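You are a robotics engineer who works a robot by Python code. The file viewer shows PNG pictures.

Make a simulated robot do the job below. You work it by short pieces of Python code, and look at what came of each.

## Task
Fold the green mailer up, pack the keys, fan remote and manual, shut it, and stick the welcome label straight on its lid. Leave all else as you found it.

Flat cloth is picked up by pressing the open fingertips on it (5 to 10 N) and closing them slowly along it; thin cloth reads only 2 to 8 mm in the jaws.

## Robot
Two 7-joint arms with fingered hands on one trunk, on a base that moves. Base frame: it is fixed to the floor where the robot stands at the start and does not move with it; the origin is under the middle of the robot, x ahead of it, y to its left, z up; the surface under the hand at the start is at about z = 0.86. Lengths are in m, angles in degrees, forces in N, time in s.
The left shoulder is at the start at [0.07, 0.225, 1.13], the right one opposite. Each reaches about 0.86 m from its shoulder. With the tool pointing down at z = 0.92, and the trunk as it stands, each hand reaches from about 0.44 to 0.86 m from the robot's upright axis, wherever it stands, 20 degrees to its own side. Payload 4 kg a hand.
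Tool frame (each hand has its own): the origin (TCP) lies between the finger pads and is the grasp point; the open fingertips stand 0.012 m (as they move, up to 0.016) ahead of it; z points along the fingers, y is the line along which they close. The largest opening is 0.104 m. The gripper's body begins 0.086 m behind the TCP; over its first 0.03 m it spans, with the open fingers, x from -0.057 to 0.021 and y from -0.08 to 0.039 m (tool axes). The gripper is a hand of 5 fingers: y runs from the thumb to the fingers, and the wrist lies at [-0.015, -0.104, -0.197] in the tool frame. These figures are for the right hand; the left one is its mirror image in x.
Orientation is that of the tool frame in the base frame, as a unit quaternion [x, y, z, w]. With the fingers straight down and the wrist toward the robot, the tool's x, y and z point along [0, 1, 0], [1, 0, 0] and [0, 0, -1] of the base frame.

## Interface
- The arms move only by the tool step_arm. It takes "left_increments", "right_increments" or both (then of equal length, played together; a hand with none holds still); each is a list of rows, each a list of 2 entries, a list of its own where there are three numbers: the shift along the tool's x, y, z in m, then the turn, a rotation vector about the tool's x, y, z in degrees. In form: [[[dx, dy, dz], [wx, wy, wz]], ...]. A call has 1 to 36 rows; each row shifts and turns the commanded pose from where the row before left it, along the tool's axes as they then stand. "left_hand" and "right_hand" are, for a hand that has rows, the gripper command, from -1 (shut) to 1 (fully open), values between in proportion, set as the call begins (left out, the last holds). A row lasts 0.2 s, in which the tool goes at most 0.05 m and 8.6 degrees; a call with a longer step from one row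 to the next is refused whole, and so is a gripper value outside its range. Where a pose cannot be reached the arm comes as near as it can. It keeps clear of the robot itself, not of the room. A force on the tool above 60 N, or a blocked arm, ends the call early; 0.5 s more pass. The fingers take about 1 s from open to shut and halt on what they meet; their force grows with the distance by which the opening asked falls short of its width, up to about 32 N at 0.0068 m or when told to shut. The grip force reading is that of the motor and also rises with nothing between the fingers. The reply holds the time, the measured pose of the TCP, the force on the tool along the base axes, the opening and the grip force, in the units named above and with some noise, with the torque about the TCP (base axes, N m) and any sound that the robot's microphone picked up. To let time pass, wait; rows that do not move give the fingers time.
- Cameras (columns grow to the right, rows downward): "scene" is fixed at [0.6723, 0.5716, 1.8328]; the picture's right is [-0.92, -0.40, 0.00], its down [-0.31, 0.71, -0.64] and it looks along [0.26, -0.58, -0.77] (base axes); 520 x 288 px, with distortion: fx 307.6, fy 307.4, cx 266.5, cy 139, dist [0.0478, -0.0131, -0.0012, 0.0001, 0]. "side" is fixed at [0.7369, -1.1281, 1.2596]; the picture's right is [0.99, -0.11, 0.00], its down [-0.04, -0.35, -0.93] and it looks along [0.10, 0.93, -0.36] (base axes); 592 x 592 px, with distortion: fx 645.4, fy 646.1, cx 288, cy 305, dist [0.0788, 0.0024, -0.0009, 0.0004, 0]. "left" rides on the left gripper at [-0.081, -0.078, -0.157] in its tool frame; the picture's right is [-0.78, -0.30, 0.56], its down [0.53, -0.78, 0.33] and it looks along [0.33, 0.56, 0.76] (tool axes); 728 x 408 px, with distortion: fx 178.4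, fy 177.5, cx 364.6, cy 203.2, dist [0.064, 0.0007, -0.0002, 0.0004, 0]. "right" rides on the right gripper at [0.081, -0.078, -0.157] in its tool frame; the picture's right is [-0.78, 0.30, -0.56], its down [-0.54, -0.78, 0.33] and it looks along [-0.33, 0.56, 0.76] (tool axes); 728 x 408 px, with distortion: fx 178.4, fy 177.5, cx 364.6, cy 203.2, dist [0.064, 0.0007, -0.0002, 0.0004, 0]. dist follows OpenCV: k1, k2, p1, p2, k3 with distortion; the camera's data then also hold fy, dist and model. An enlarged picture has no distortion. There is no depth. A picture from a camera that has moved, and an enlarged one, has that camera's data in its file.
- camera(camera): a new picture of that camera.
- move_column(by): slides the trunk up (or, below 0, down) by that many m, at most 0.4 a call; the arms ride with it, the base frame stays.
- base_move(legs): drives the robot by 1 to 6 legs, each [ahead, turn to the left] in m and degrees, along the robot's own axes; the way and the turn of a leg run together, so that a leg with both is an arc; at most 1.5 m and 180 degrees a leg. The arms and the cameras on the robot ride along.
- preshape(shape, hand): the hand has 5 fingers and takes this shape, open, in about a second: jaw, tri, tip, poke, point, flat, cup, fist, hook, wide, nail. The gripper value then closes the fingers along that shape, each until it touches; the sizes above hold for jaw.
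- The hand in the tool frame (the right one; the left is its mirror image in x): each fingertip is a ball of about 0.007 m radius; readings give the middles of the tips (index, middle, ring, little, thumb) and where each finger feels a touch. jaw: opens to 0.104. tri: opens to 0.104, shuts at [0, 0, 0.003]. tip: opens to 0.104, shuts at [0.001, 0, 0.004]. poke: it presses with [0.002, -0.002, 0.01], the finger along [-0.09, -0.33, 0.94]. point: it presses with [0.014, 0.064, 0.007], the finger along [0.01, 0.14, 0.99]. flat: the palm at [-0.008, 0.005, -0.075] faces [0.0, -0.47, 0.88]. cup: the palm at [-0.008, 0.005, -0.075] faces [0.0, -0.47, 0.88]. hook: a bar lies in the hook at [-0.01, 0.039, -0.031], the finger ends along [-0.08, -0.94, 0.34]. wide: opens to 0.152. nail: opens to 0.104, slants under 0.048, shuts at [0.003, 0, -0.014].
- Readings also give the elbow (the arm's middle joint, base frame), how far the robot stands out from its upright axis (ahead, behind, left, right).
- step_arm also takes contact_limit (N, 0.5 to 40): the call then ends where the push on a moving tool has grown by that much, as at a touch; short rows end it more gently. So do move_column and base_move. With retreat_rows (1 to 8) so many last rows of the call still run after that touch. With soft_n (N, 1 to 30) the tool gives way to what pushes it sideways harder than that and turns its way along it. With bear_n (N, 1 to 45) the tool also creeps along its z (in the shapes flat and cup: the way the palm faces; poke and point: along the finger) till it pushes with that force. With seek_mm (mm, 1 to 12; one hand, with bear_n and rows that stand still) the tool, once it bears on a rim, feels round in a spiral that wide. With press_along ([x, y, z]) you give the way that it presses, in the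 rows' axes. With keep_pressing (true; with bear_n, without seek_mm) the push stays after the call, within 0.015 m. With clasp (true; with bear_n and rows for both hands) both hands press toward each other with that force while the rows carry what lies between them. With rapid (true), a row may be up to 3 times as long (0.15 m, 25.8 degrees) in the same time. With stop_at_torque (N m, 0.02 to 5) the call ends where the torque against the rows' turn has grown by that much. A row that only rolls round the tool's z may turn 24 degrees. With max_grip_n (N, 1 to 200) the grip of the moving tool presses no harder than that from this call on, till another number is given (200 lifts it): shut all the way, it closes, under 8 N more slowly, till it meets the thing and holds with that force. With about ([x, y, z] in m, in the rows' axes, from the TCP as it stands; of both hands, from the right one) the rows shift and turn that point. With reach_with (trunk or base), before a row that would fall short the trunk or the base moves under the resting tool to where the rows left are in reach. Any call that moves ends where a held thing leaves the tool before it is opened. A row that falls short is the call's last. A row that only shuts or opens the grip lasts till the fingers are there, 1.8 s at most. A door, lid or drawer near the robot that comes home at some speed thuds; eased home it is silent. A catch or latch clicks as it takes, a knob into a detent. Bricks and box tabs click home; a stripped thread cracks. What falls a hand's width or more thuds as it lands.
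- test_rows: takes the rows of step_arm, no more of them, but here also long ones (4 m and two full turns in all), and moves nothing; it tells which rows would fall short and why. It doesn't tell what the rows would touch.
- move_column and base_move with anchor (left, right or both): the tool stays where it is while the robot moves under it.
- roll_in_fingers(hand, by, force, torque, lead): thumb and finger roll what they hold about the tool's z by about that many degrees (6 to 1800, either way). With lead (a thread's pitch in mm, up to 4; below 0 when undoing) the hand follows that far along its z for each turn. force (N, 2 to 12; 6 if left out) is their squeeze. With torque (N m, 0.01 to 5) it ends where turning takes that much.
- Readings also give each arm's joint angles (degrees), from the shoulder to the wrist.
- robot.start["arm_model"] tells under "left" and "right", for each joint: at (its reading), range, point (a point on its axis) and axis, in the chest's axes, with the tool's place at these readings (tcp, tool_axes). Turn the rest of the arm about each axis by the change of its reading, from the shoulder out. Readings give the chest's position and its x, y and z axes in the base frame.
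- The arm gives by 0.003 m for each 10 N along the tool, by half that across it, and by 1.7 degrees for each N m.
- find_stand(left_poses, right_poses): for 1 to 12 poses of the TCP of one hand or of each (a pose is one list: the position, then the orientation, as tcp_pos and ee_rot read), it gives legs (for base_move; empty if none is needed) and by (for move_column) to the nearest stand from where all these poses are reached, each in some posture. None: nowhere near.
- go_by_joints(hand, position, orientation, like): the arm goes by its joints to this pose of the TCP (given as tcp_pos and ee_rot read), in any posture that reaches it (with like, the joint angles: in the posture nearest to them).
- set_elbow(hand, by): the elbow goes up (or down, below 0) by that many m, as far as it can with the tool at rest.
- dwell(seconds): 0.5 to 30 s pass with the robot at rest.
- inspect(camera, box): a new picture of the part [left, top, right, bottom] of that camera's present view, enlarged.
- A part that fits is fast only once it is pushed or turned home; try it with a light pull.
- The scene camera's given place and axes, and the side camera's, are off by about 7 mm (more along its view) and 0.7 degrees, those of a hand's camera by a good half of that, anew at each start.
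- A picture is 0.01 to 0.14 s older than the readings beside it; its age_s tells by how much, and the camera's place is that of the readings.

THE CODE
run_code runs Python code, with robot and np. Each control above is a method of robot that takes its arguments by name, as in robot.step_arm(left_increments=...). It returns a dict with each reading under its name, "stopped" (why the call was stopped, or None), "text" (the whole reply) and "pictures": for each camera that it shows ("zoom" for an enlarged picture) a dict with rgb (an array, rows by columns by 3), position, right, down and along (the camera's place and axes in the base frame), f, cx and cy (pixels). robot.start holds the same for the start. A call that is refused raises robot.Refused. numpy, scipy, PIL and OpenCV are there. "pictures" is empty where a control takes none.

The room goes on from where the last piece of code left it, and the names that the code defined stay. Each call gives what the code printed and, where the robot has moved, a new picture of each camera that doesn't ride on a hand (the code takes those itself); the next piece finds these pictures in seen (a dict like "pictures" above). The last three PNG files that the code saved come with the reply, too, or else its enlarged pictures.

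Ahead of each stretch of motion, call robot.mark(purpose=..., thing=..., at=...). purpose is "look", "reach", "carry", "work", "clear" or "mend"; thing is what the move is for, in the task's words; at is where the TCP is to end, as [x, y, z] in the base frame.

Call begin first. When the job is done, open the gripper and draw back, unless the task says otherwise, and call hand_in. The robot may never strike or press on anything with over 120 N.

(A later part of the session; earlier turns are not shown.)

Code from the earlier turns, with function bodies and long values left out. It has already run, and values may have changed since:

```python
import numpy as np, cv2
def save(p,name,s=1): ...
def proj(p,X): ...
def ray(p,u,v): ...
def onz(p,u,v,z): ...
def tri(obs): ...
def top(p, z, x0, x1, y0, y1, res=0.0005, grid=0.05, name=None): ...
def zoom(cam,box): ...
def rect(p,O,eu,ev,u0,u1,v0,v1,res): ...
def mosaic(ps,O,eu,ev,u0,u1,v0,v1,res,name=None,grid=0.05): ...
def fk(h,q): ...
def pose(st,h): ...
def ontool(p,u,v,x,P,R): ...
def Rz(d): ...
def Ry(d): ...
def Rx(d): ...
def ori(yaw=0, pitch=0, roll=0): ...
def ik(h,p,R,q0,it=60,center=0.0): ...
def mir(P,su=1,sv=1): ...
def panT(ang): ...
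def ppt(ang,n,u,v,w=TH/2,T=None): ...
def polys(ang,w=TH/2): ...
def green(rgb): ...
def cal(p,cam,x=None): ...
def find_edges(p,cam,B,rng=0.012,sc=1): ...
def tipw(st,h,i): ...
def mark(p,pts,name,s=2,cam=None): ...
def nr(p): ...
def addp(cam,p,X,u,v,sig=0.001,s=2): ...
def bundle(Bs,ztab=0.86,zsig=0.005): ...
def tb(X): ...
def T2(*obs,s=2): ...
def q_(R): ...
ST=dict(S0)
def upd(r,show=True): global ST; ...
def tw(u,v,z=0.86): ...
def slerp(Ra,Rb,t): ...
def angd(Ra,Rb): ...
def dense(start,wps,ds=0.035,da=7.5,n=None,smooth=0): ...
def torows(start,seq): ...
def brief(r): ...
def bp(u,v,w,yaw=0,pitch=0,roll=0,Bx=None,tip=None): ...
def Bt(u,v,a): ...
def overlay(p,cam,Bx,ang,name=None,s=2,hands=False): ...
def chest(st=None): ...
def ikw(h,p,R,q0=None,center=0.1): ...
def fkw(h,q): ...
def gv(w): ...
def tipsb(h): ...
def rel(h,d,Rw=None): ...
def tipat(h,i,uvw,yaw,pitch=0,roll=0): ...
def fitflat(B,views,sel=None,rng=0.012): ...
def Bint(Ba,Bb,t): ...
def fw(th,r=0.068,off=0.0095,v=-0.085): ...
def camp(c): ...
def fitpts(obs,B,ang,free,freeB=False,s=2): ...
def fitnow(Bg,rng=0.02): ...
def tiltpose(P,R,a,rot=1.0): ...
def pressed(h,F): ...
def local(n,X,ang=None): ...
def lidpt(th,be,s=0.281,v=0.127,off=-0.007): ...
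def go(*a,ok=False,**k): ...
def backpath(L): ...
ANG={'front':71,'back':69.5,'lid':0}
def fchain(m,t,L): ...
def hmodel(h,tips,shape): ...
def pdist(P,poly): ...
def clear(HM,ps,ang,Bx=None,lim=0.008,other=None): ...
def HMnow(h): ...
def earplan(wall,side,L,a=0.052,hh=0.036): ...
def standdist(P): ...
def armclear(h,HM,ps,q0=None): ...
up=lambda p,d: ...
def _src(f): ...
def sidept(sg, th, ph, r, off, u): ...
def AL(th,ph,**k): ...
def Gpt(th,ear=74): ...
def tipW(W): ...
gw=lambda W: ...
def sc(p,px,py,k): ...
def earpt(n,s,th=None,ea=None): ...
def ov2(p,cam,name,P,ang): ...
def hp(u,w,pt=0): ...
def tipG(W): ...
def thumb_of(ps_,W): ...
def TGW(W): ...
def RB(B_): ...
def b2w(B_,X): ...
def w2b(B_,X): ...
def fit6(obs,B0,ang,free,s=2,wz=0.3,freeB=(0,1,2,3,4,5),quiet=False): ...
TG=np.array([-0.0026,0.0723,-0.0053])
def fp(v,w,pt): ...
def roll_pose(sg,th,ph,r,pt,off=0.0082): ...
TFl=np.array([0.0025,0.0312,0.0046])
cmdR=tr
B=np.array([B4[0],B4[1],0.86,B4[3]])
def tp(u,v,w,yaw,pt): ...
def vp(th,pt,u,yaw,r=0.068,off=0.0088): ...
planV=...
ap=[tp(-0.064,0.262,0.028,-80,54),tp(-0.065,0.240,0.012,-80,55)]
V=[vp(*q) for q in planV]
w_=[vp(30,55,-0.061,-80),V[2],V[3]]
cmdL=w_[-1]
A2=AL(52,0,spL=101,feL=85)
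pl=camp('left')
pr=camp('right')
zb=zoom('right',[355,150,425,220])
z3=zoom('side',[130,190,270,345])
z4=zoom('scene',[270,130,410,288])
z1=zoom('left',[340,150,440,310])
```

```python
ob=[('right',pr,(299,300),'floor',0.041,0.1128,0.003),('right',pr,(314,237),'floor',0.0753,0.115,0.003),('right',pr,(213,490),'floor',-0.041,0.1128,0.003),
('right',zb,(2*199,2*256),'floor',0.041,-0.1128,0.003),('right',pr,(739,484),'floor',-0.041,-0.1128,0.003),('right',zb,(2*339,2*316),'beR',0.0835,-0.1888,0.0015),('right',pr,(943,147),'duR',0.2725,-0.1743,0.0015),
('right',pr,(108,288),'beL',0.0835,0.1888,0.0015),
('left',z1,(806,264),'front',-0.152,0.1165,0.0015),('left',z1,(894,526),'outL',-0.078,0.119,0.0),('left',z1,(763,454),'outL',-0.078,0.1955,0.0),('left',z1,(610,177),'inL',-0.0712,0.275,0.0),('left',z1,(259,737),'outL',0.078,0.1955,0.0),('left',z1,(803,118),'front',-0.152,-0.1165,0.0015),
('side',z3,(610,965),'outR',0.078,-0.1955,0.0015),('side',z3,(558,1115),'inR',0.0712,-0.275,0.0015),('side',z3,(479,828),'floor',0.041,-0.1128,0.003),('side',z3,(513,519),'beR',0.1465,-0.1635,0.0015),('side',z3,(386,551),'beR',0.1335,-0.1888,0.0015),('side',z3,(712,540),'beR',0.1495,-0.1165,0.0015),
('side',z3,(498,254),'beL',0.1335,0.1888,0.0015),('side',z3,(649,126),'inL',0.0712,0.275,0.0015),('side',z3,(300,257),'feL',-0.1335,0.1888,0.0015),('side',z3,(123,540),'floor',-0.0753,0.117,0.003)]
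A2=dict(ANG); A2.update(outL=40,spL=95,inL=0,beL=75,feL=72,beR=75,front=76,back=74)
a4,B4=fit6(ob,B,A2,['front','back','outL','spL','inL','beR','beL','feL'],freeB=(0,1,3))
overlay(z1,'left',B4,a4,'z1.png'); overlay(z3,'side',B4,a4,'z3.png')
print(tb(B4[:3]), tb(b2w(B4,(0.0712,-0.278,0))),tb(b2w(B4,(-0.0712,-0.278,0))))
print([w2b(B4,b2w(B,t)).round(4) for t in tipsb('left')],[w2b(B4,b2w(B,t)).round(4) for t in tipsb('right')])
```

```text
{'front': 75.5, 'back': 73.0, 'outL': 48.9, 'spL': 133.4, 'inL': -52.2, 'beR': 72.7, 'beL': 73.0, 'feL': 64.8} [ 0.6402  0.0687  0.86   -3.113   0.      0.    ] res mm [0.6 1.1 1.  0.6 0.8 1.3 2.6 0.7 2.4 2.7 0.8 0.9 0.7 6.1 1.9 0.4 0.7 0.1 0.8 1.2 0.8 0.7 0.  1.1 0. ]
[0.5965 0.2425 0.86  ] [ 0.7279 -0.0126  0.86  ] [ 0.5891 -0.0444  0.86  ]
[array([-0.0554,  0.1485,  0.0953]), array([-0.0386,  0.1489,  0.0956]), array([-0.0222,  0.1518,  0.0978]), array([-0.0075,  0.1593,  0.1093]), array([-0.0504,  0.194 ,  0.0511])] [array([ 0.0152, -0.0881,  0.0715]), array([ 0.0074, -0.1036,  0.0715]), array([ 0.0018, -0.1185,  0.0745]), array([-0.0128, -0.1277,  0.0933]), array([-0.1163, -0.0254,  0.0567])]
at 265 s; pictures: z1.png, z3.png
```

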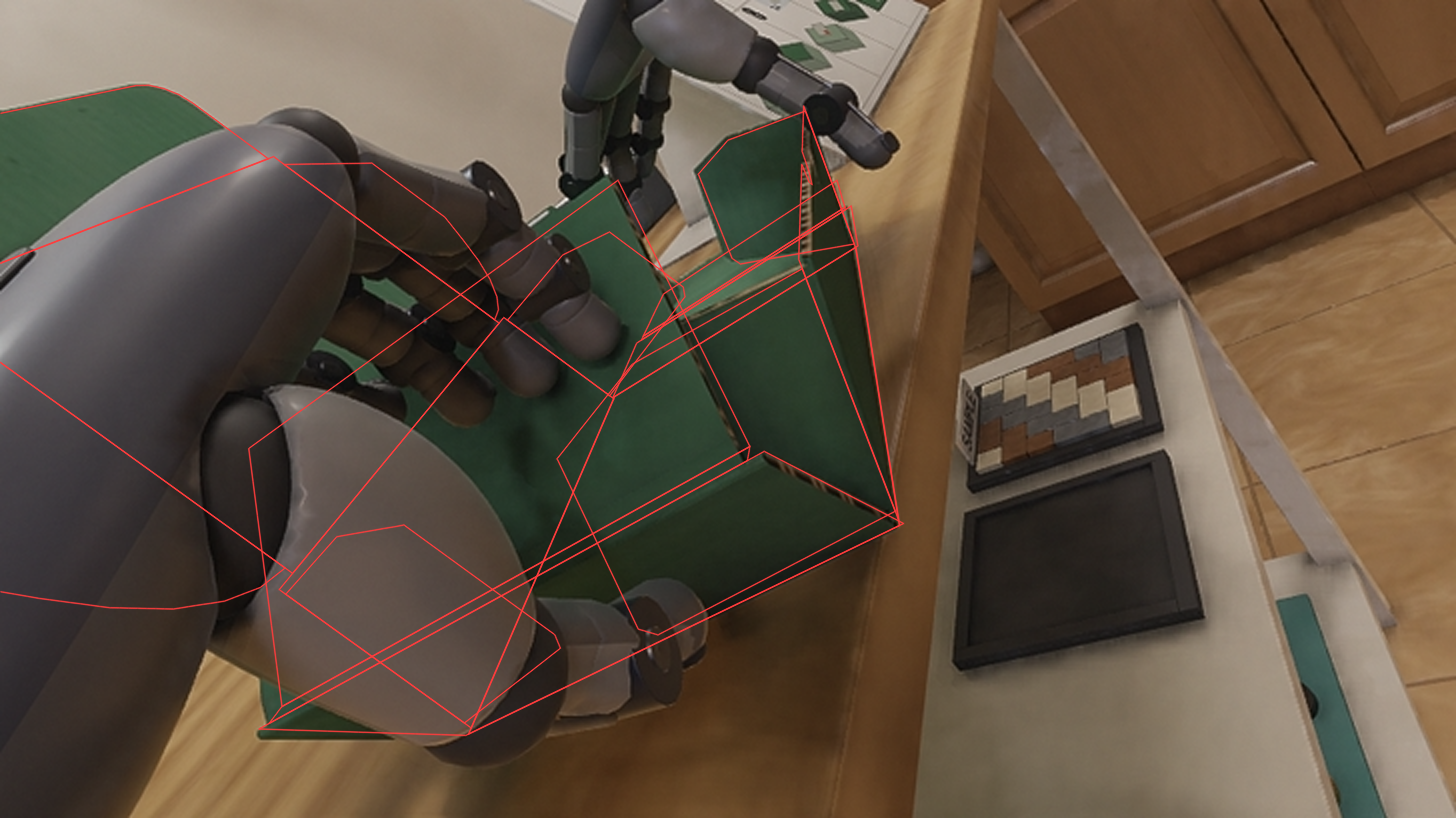

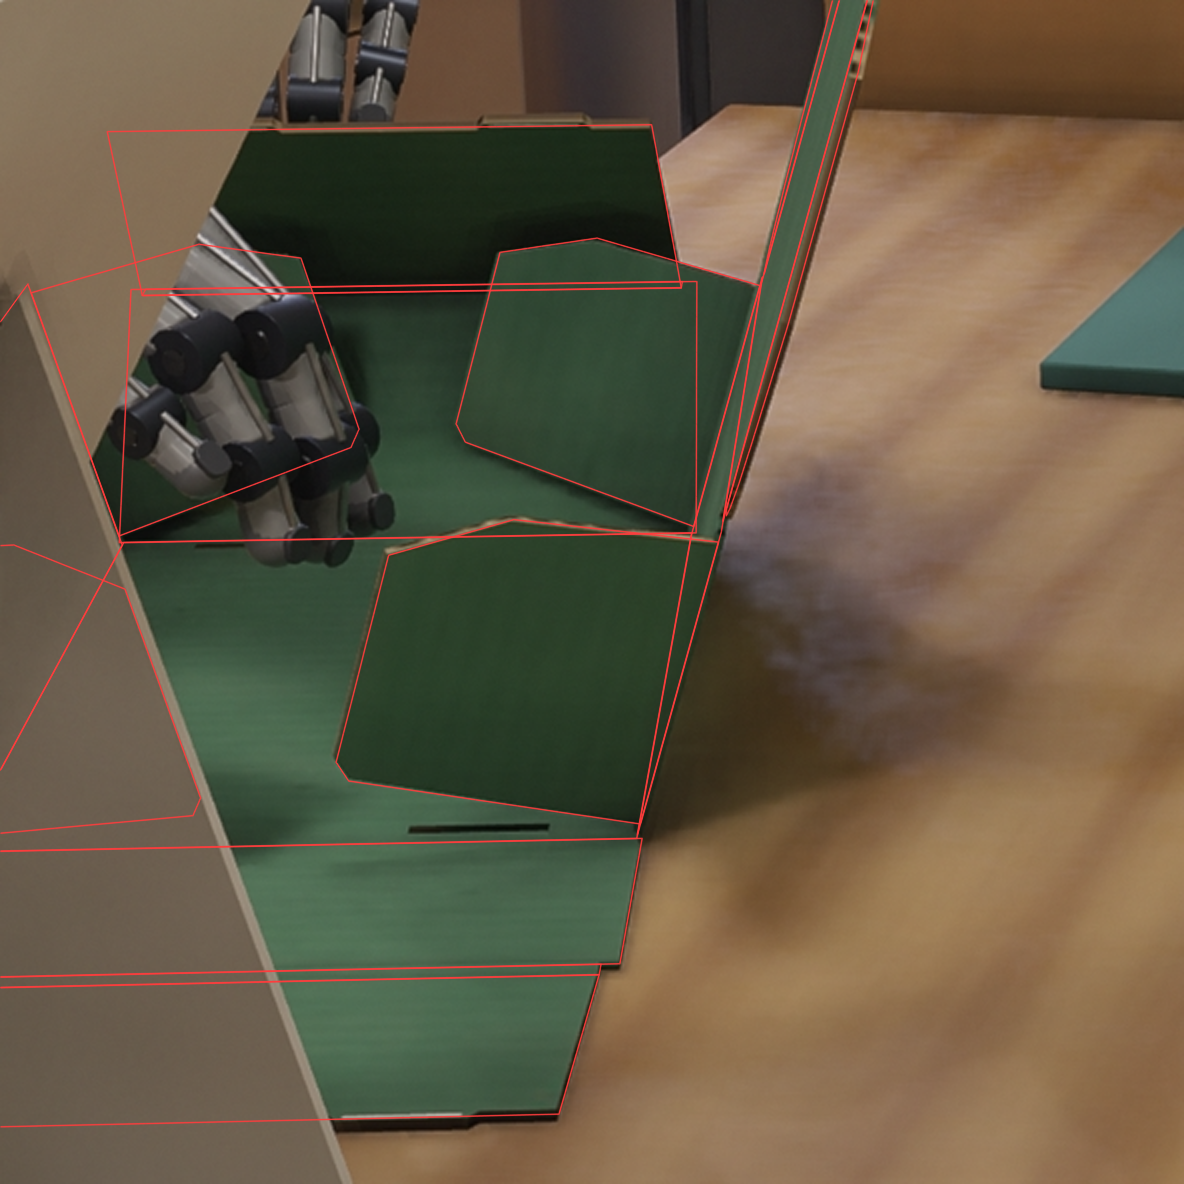

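```python
B=np.array([B4[0],B4[1],0.86,B4[3]]); ANG.update(front=75.5,back=73,outL=48,spL=81,inL=0,beR=72.7,beL=75,feL=74)
def vinfo(p_,th):
    F=w2b(B,p_[0]+p_[1]@TFl); a=np.radians(th); H=np.array([0.119+0.0765*np.cos(a),0.0015+0.0765*np.sin(a)])
    d=np.array([H[0]-F[1],F[2]-H[1]]); el=np.degrees(np.arctan2(d[1],d[0])-np.arcsin(0.0085/np.linalg.norm(d)))
    return F.round(4),round(180-el-th),round(float(np.linalg.norm(d)),3)
sup=vp(47,57,-0.048,-88,r=0.070,off=0.0095); print(vinfo(sup,47))
Eb=earpt('beR',0.0395); print(Eb)
cur=pose(ST,'right'); 
l1=bp(*(w2b(B,cur[0])+np.array([0.002,0,0.034])),-25,1)
hv=bp(Eb[0]+0.0005,Eb[1]+0.0002,Eb[2]+0.005+0.009,-17,-2.5,tip=TG)
for p_ in (l1,hv): print(clear(HMnow('right'),p_,ANG,lim=0.012),armclear('right',HMnow('right'),p_))
robot.mark(purpose='mend',thing='front and back walls of the green mailer',at=[float(x) for x in hv[0]])
r=go(right=[l1,hv],left=[sup],ds=0.012,da=4,start={'right':cmdR,'left':cmdL},ok=True); cmdR=hv; cmdL=sup
zb=zoom('right',[355,150,425,220])
T=tipsb('right'); g=(T[0]+T[1])/2; print(T, tipsb('left')[[0,4]])
P=[b2w(B,t) for t in T]+[b2w(B,np.array([g[0],g[1],Eb[2]]))]
ov2(zb,'right','zb.png',P,ANG)
z1=zoom('left',[340,150,440,310]); overlay(z1,'left',B,ANG,'z1.png')
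z3=zoom('side',[130,190,270,345]); overlay(z3,'side',B,ANG,'z3.png')
```

```text
(array([-0.0445,  0.1384,  0.0988]), 91, 0.053)
[ 0.0613 -0.1282  0.0796]
 (np.float64(0.18799086665536477), np.float64(3.280850708483822e-05), np.float64(15.66846242004803))
middle3-beR:8 index3-beR:9 (np.float64(0.16037967954687726), np.float64(5.6106949240188144e-06), np.float64(26.981311804431172))
t=267.6 stopped=None
   left_touch: [[-0.0103, 0.0333, 0.0115], -, -, -, -]
   left joints allow a turn about the tool's z of: [140.0, -90.0]
   right joints allow a turn about the tool's z of: [40.0, -220.0]
   left jaw box [-0.0481  0.1588  0.0751] F [-0.3 -0.1  1. ] w 0.0487 g 0.0 q [  8  36 -31  99 132 -45 -97]
   right wide box [-0.0062 -0.1044  0.0935] F [ 0.3 -0.2  0.3] w 0.1321 g 0.0 q [ 35  41 -40 115  28 -89  50]
[[ 0.065  -0.1195  0.0969]
 [ 0.0603 -0.1362  0.0969]
 [ 0.0581 -0.1518  0.0992]
 [ 0.0482 -0.1645  0.1195]
 [-0.0765 -0.0827  0.1034]] [[-0.0531  0.1382  0.0992]
 [-0.0487  0.1739  0.0466]]
at 268 s; pictures: scene, side, zb.png, z1.png, z3.png
```

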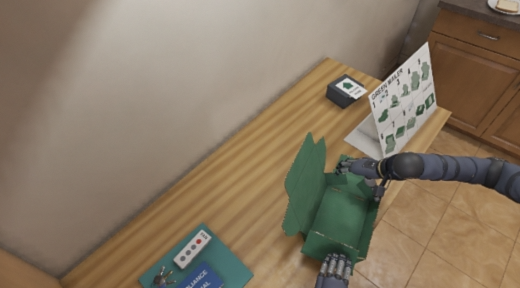

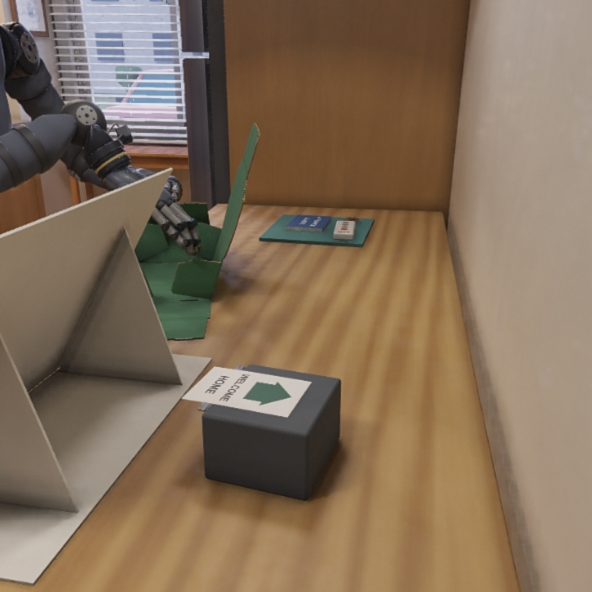

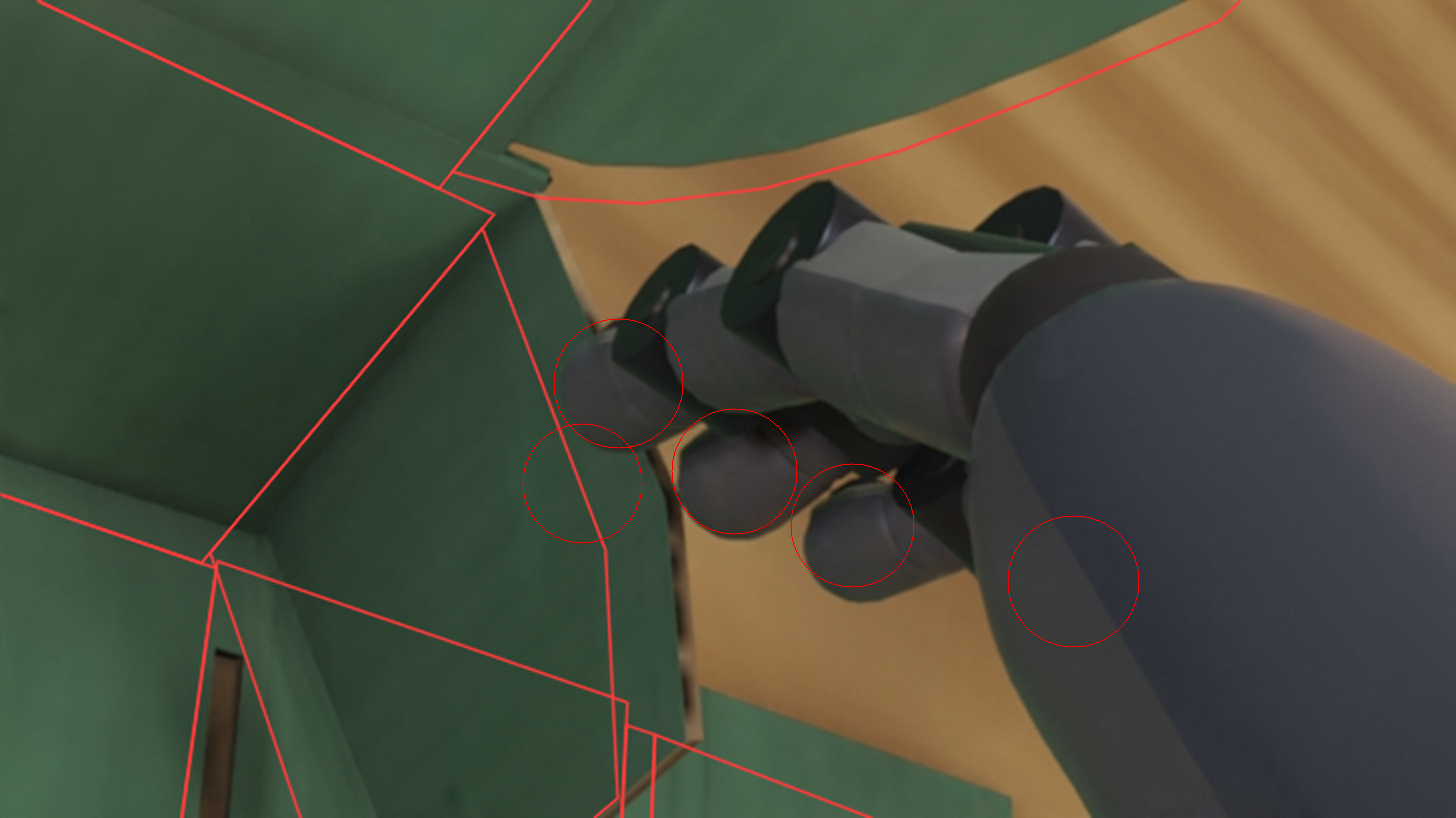

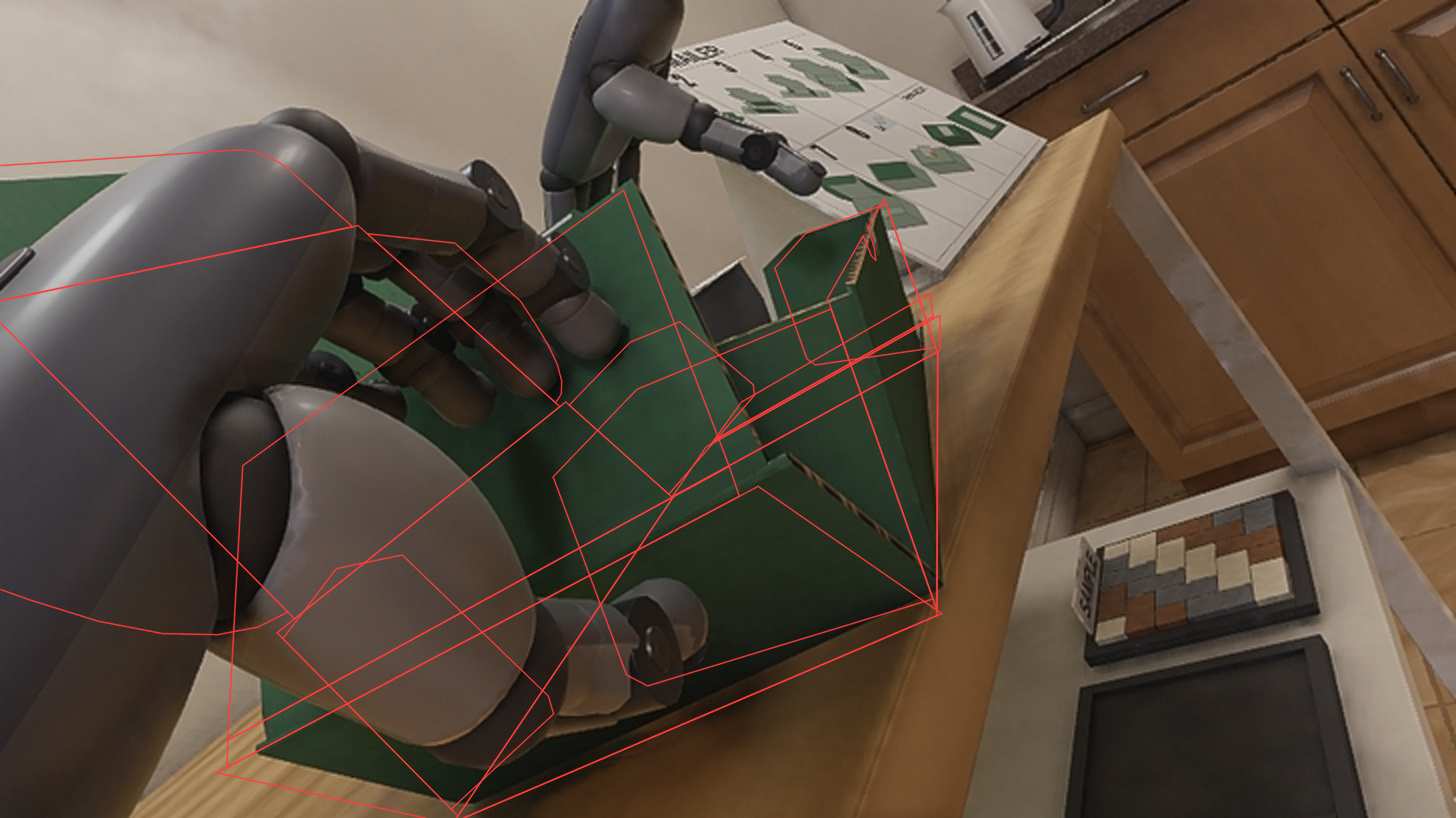

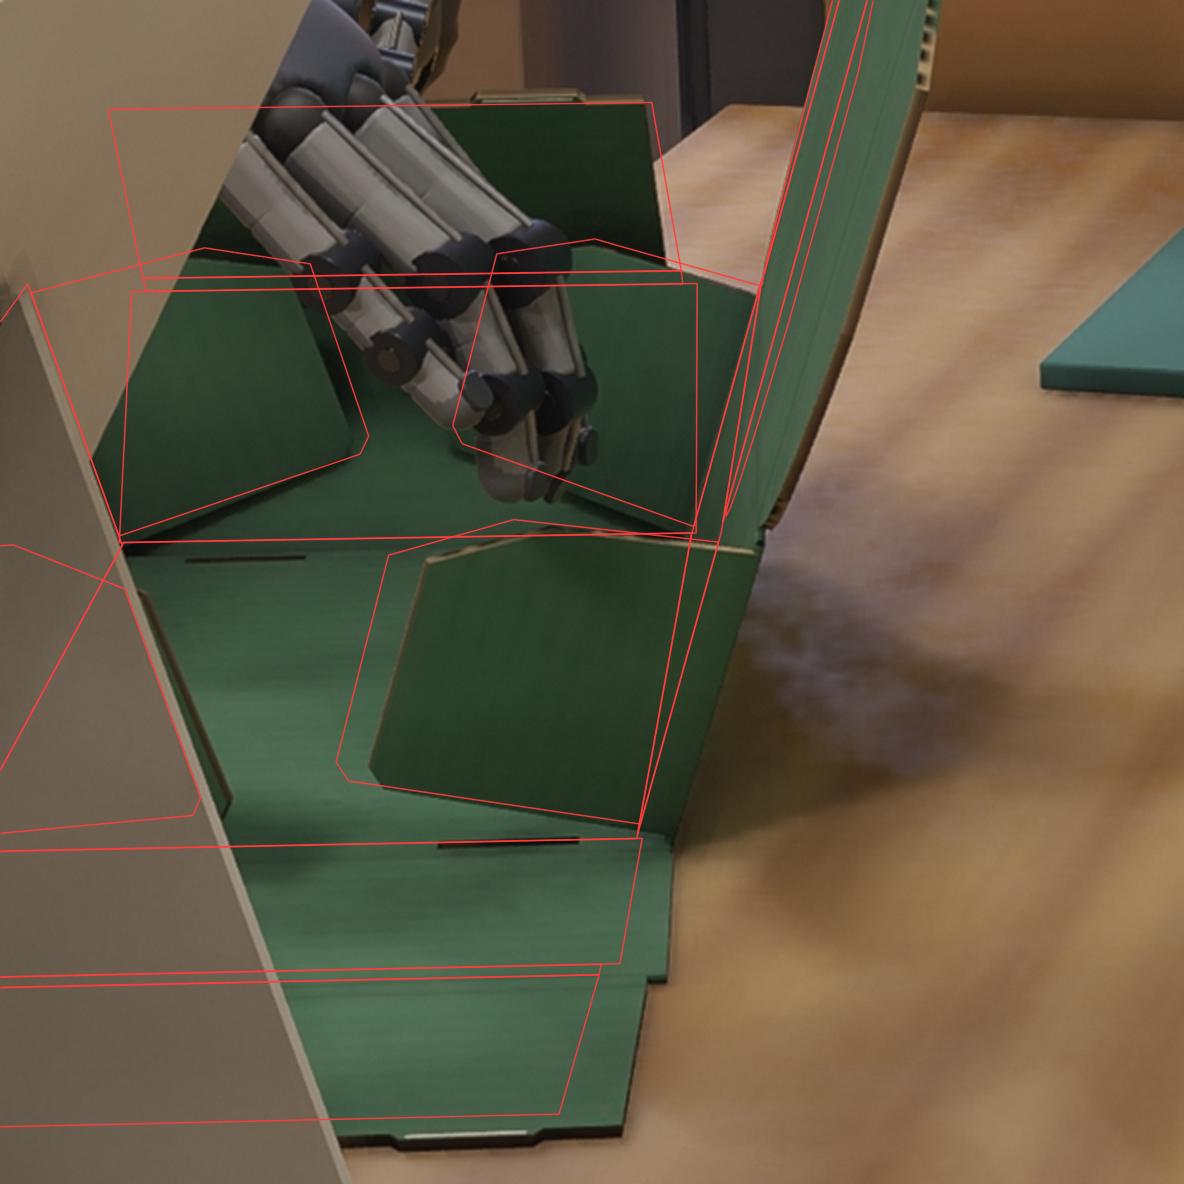

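```python
ob=[('right',zb,(546,182),'back',0.152,-0.1165,0.0015),('right',zb,(694,741),'beR',0.1335,-0.1888,0.0015),('right',zb,(673,497),'beR',0.1465,-0.1635,0.0015),('right',zb,(229,653),'floor',0.0555,-0.1128,0.003),('right',zb,(1011,797),'inR',0.0712,-0.275,0.003),
('left',z1,(851,288),'front',-0.152,0.1165,0.0015),('left',z1,(943,584),'outL',-0.078,0.119,0.0),('left',z1,(789,455),'outL',-0.078,0.1955,0.0),('left',z1,(631,180),'inL',-0.0712,0.275,0.0),('left',z1,(258,751),'outL',0.078,0.1955,0.0),('left',z1,(881,206),'front',-0.152,-0.1165,0.0015),
('side',z3,(657,979),'outR',0.078,-0.1955,0.0015),('side',z3,(622,1132),'inR',0.0712,-0.275,0.0015),('side',z3,(508,843),'floor',0.041,-0.1128,0.003),('side',z3,(245,559),'floor',-0.041,0.1128,0.003),('side',z3,(555,528),'beR',0.1465,-0.1635,0.0015),('side',z3,(428,562),'beR',0.1335,-0.1888,0.0015),('side',z3,(754,551),'beR',0.1495,-0.1165,0.0015),
('side',z3,(644,99),'inL',0.0712,0.275,0.0015),('side',z3,(143,593),'feR',-0.1335,-0.1888,0.0015)]
a4,B4=fit6(ob,B,ANG,['front','back','outL','spL','beR','feR'],freeB=(0,1,3))
print(tb(B4[:3]), tb(b2w(B4,(0.0712,-0.278,0))),tb(b2w(B4,(-0.0712,-0.278,0))))
print([w2b(B4,b2w(B,t)).round(4) for t in tipsb('left')[[0,1,4]]],[w2b(B4,b2w(B,t)).round(4) for t in tipsb('right')[[0,1,4]]])
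overlay(zb,'right',B4,a4,'zb.png'); overlay(z1,'left',B4,a4,'z1.png')
```

```text
{'front': 72.9, 'back': 71.7, 'outL': 47.4, 'spL': 79.0, 'beR': 73.5, 'feR': 64.9} [ 0.6431  0.0564  0.86   -1.0993  0.      0.    ] res mm [0.5 0.3 0.4 0.9 0.2 2.1 0.6 1.  1.3 2.2 2.6 1.6 0.3 0.6 1.  0.4 0.2 0.8 0.6 0.1 0. ]
[0.6026 0.2315 0.86  ] [ 0.7429 -0.0189  0.86  ] [ 0.6053 -0.0555  0.86  ]
[array([-0.0513,  0.1522,  0.0992]), array([-0.0345,  0.1524,  0.0994]), array([-0.0456,  0.1878,  0.0466])] [array([ 0.0577, -0.1095,  0.0969]), array([ 0.0524, -0.126 ,  0.0969]), array([-0.0824, -0.0677,  0.1034])]
at 268 s; pictures: zb.png, z1.png
```

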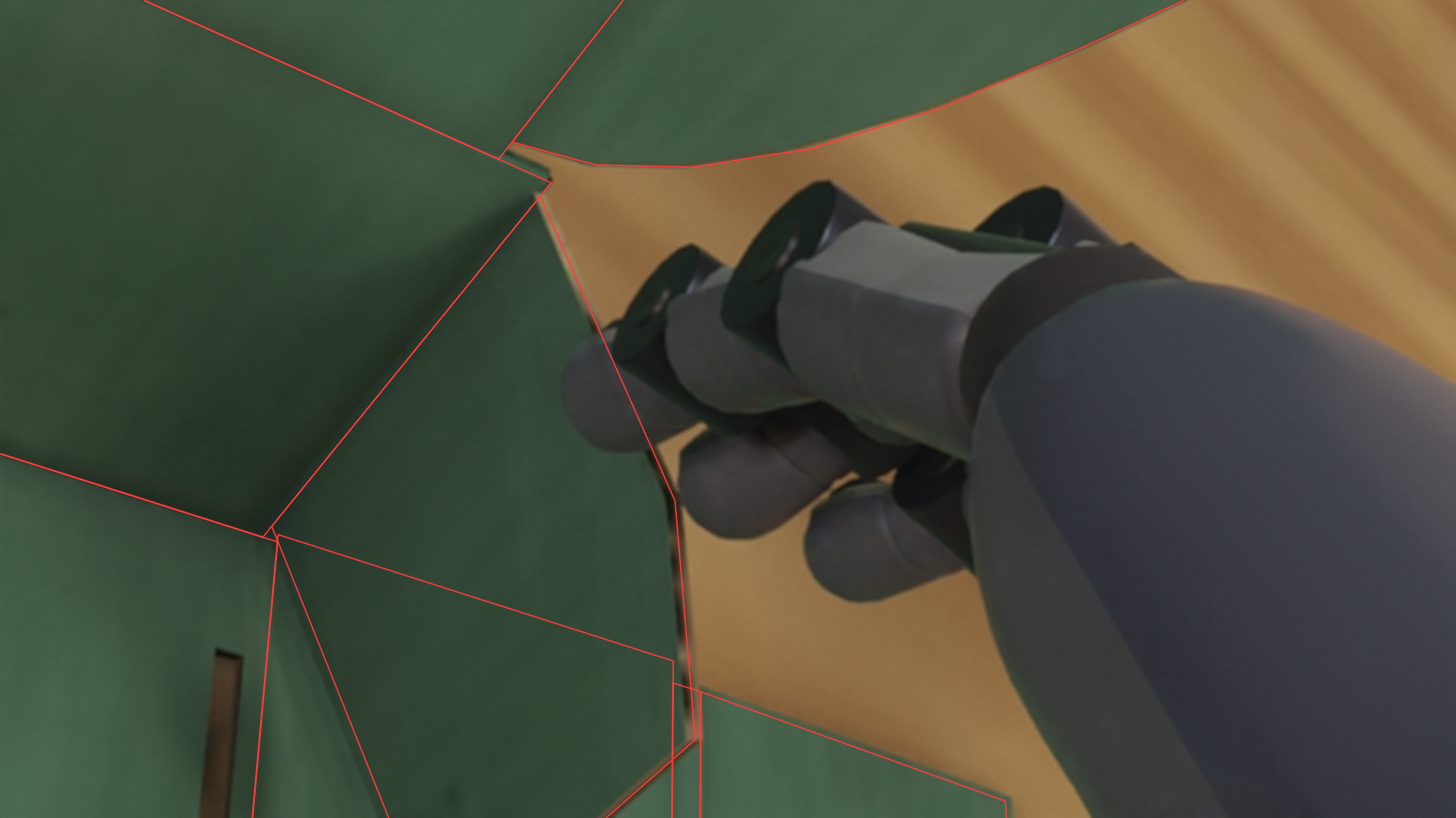

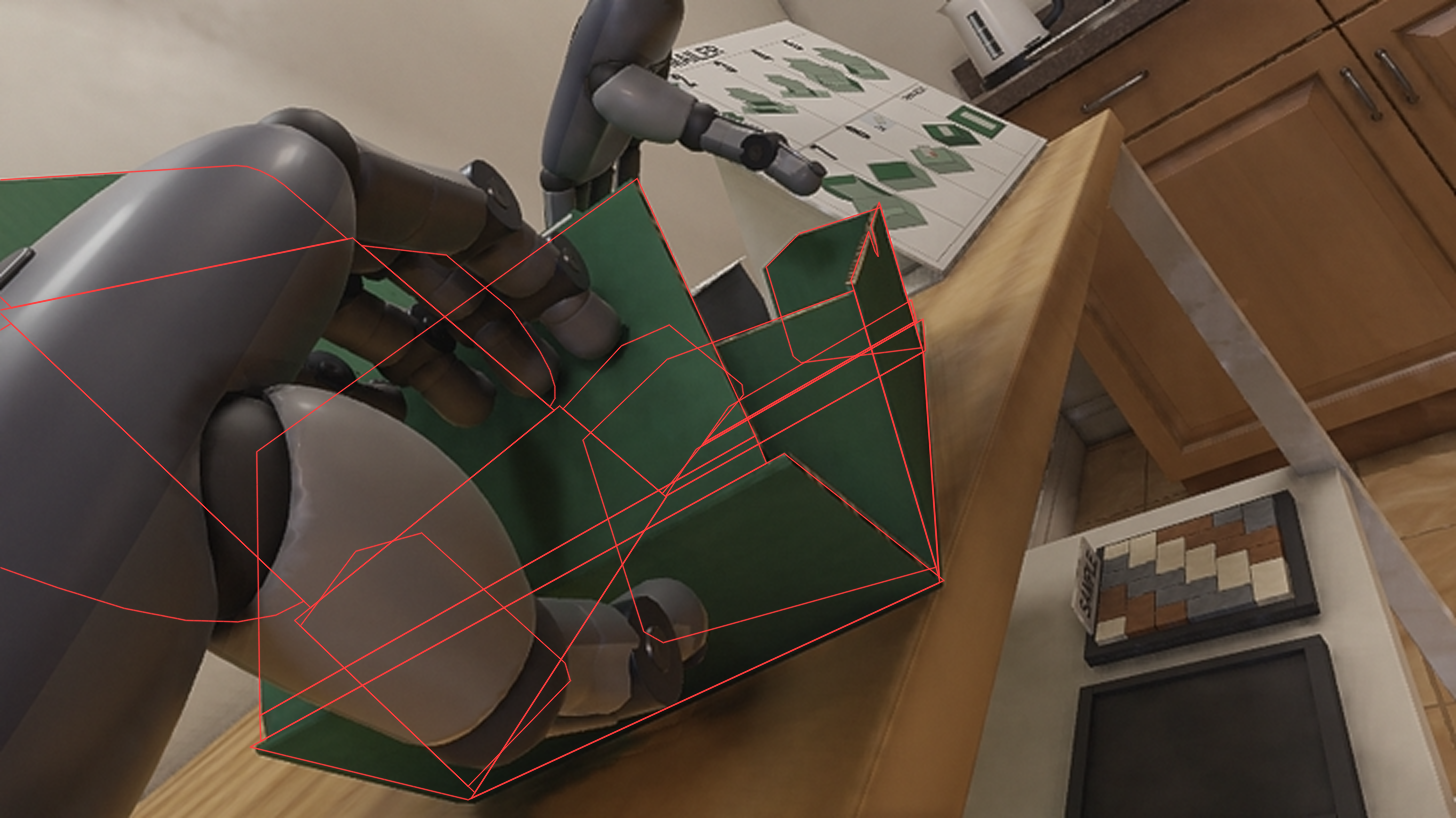

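```python
B=np.array([B4[0],B4[1],0.86,B4[3]]); ANG.update(front=73,back=71.7,outL=47.4,spL=79,inL=0,beR=73.5,feR=65)
WH=0.137; TG=np.array([-0.0026,0.0749,-0.0075])
G=earpt('beR',0.0395); G2=earpt('beR',0.0395,75,71)
ways=[bp(G[0]+0.0005,G[1]+0.0003,G[2]+0.005+0.008,-19,-2.5,tip=TG),bp(G[0]+0.0005,G[1]+0.0003,G[2]+0.005,-19,-2.5,tip=TG),bp(G2[0]+0.0008,G2[1]+0.0003,G2[2]+0.005-0.003,-19,-2.5,tip=TG)]
robot.mark(purpose='reach',thing='back right ear of the green mailer',at=[float(x) for x in ways[-1][0]])
r=go(right=ways,ds=0.005,da=2,still=2,start={'right':cmdR},right_hand=gw(WH),ok=True); cmdR=ways[-1]
print(tipsb('right')[[0,1,4]],G2)
zb=zoom('right',[355,150,425,220]); A2=dict(ANG); A2.update(back=75,beR=71); overlay(zb,'right',B,A2,'zb.png')
```

```text
t=269.5 stopped=None
   left_mean force: [-0.17, 0.23, 0.79]
   left_touch: [[-0.0095, 0.0333, 0.0118], -, -, -, -]
   right_mean force: [-0.51, 0.03, 0.39]
   right joints allow a turn about the tool's z of: [40.0, -210.0]
   left jaw box [-0.0455  0.1728  0.075 ] F [-0.1  1.2  1.3] w 0.0484 g 0.1 q [  8  36 -31  99 132 -45 -97]
   right wide box [-0.0096 -0.102   0.08  ] F [0.6 0.2 0.5] w 0.1385 g 0.2 q [ 34  41 -40 113  28 -86  49]
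[[ 0.0637 -0.1214  0.0856]
 [ 0.0582 -0.1357  0.0846]
 [-0.0825 -0.077   0.0916]] [ 0.0589 -0.1294  0.079 ]
at 270 s; pictures: scene, side, zb.png
```

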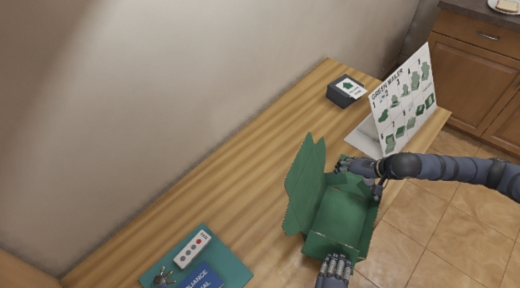

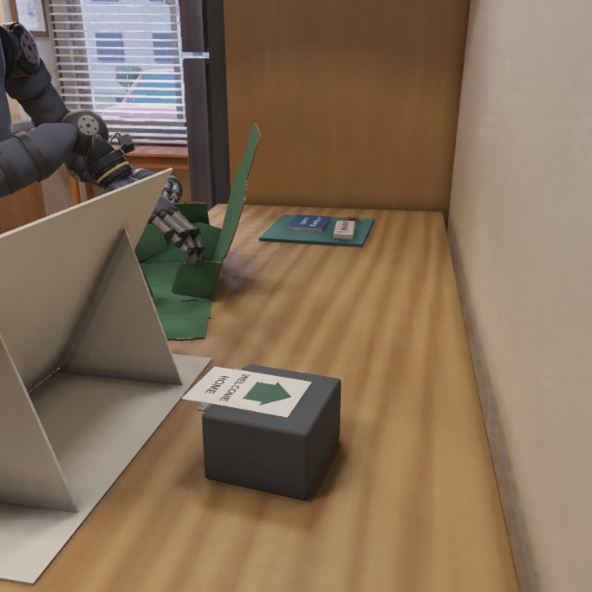

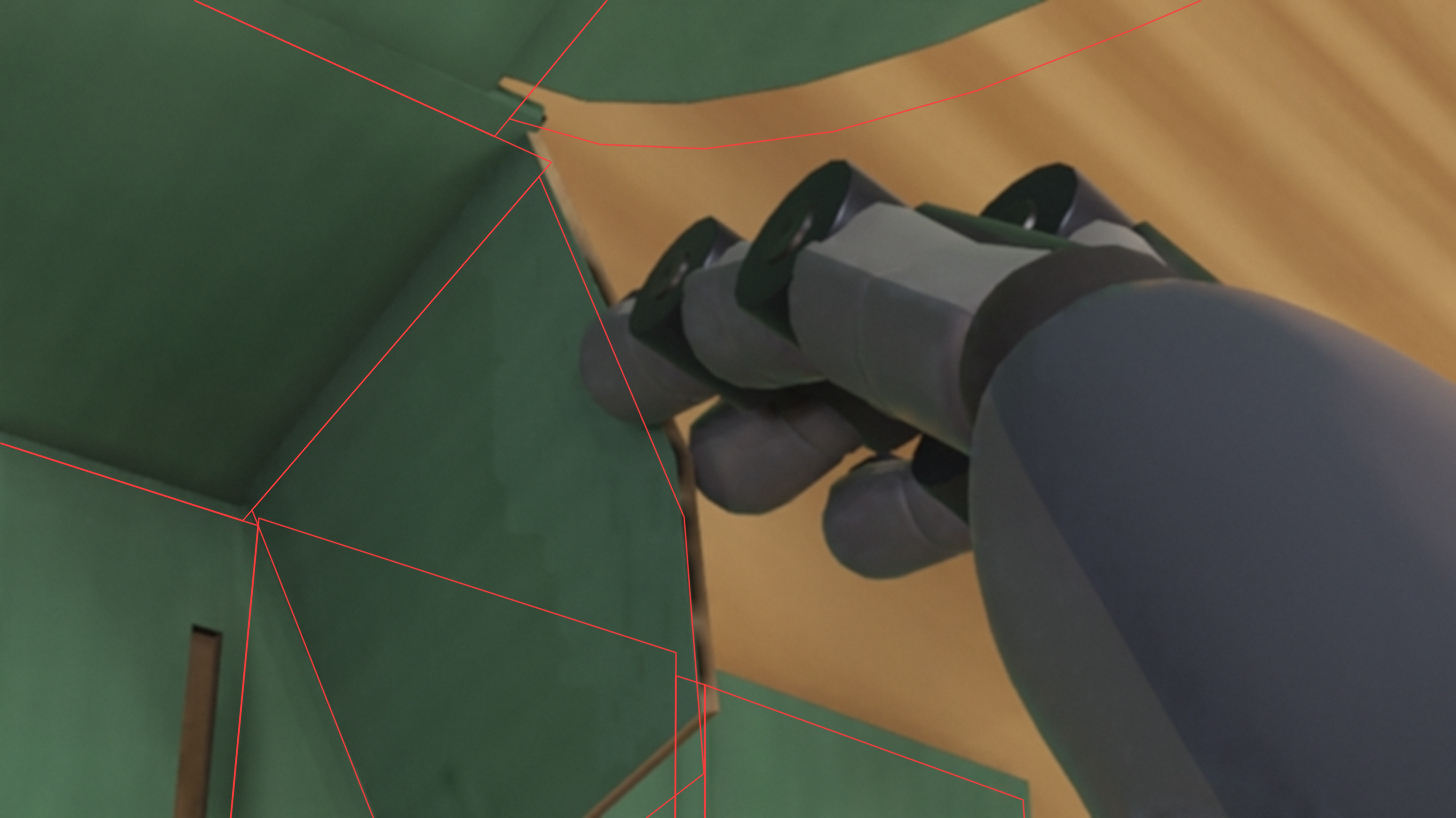

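```python
z3=zoom('side',[130,190,270,345]); save(z3,'z3.png',2)
ob=[('right',zb,(541,119),'back',0.152,-0.1165,0.0015),('right',zb,(712,712),'beR',0.1335,-0.1888,0.0015),('right',zb,(686,455),'beR',0.1465,-0.1635,0.0015),('right',zb,(207,629),'floor',0.0555,-0.1128,0.003),('right',zb,(1028,781),'inR',0.0712,-0.275,0.003),('right',zb,(244,508),'floor',0.0753,-0.115,0.003)]
a4,B5=fit6(ob,B,ANG,['back','beR'],freeB=(0,1))
print([w2b(B5,b2w(B,t)).round(4) for t in tipsb('right')[[0,1,4]]], ppt(a4,'beR',0.1465,-0.1635))
print(w2b(B,cmdR[0]),w2b(B,pose(ST,'right')[0]),w2b(B,cmdL[0]),w2b(B,pose(ST,'left')[0]))
```

```text
{'back': 71.9, 'beR': 71.8} [ 0.6458  0.0565  0.86   -1.0993  0.      0.    ] res mm [0.6 0.3 0.1 0.5 0.3 1.  0. ]
[array([ 0.061 , -0.1216,  0.0856]), array([ 0.0554, -0.1358,  0.0846]), array([-0.0852, -0.0772,  0.0916])] [ 0.056  -0.1312  0.0816]
[-0.0105 -0.1021  0.0767] [-0.0096 -0.102   0.08  ] [-0.0451  0.173   0.0752] [-0.0455  0.1728  0.075 ]
at 270 s; pictures: z3.png
```

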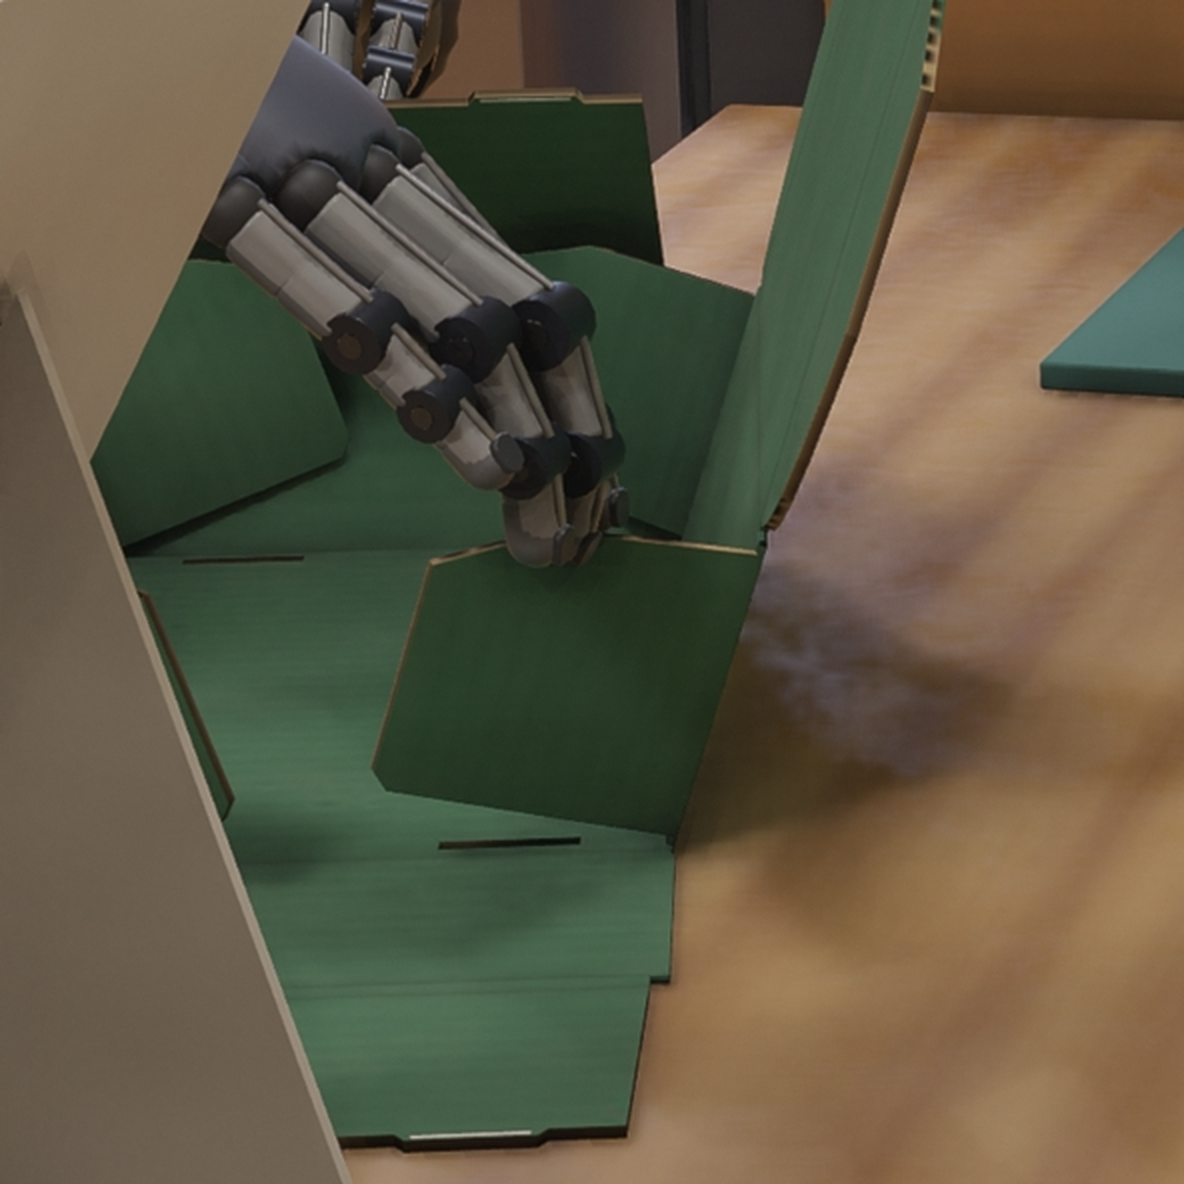

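```python
cmdR=(cmdR[0]+RB(B)@np.array([0.0009,0,0.0033]),cmdR[1])
B[0]+=0.0008
G=earpt('beR',0.0395,72,72); G2=earpt('beR',0.0395,76,70)
ways=[bp(G[0]+0.0005,G[1]+0.0003,G[2]+0.0045,-19,-2.5,tip=TG),bp(G2[0]+0.0012,G2[1]+0.0003,G2[2]+0.005-0.004,-19,-2.5,tip=TG)]
r=go(right=ways,ds=0.004,da=2,still=1,start={'right':cmdR},ok=True); cmdR=ways[-1]
print(tipsb('right')[[0,1,4]],G2)
if ST['right_wrist_force'][2]>1.8:
    sup=vp(47,57,-0.046,-90,r=0.070,off=0.009)
    robot.mark(purpose='reach',thing='left side wall of the green mailer',at=[float(x) for x in sup[0]])
    r=go(left=[sup],ds=0.005,still=2,start={'left':cmdL},ok=True); cmdL=sup
    print(tipsb('left')[[0,1,4]],tipsb('right')[[0,1,4]])
A2=dict(ANG); A2.update(back=76,beR=70,outL=47,spL=90)
z1=zoom('left',[340,150,440,310]); overlay(z1,'left',B,A2,'z1.png')
z3=zoom('side',[130,190,270,345]); overlay(z3,'side',B,A2,'z3.png')
```

```text
t=270.8 stopped=None
   left_touch: [[-0.0099, 0.0333, 0.0121], -, -, -, -]
   right_touch: [[0.0047, 0.0809, -0.0046], [-0.0062, 0.0727, -0.0064], -, -, -]
   right joints allow a turn about the tool's z of: [120.0, -210.0]
   left jaw box [-0.0465  0.173   0.0751] F [-0.7  0.5 -0.1] w 0.0486 g 0.0 q [  8  36 -31  99 132 -45 -97]
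   right wide box [-0.0107 -0.1024  0.0765] F [-0.4  0.6  3.6] w 0.139 g 0.1 q [ 34  42 -40 113  28 -85  49]
[[ 0.0632 -0.1216  0.0827]
 [ 0.0577 -0.1379  0.0812]
 [-0.0837 -0.0775  0.0879]] [ 0.0578 -0.13    0.0786]
t=271.9 stopped=None
   left_mean force: [0.21, 0.84, 1.08]
   left_touch: [-, [0.0101, 0.0299, 0.0116], -, -, -]
   right_mean force: [0.23, -0.25, 3.92]
   right_touch: [[0.0039, 0.0802, -0.0048], [-0.0081, 0.0711, -0.0059], -, -, -]
   left joints allow a turn about the tool's z of: [140.0, -90.0]
   left jaw box [-0.0462  0.1586  0.0758] F [-0.   0.5  0.9] w 0.048 g 0.0 q [  9  34 -33  99 131 -44 -96]
   right wide box [-0.0123 -0.1022  0.0768] F [ 0.1 -0.4  4.2] w 0.1386 g 0.1 q [ 33  42 -40 113  27 -85  49]
[[-0.052   0.1382  0.0998]
 [-0.0352  0.1384  0.1001]
 [-0.0462  0.1737  0.0473]] [[ 0.0606 -0.1201  0.0834]
 [ 0.0553 -0.1365  0.0814]
 [-0.0853 -0.0772  0.088 ]]
at 272 s; pictures: scene, side, z1.png, z3.png
```

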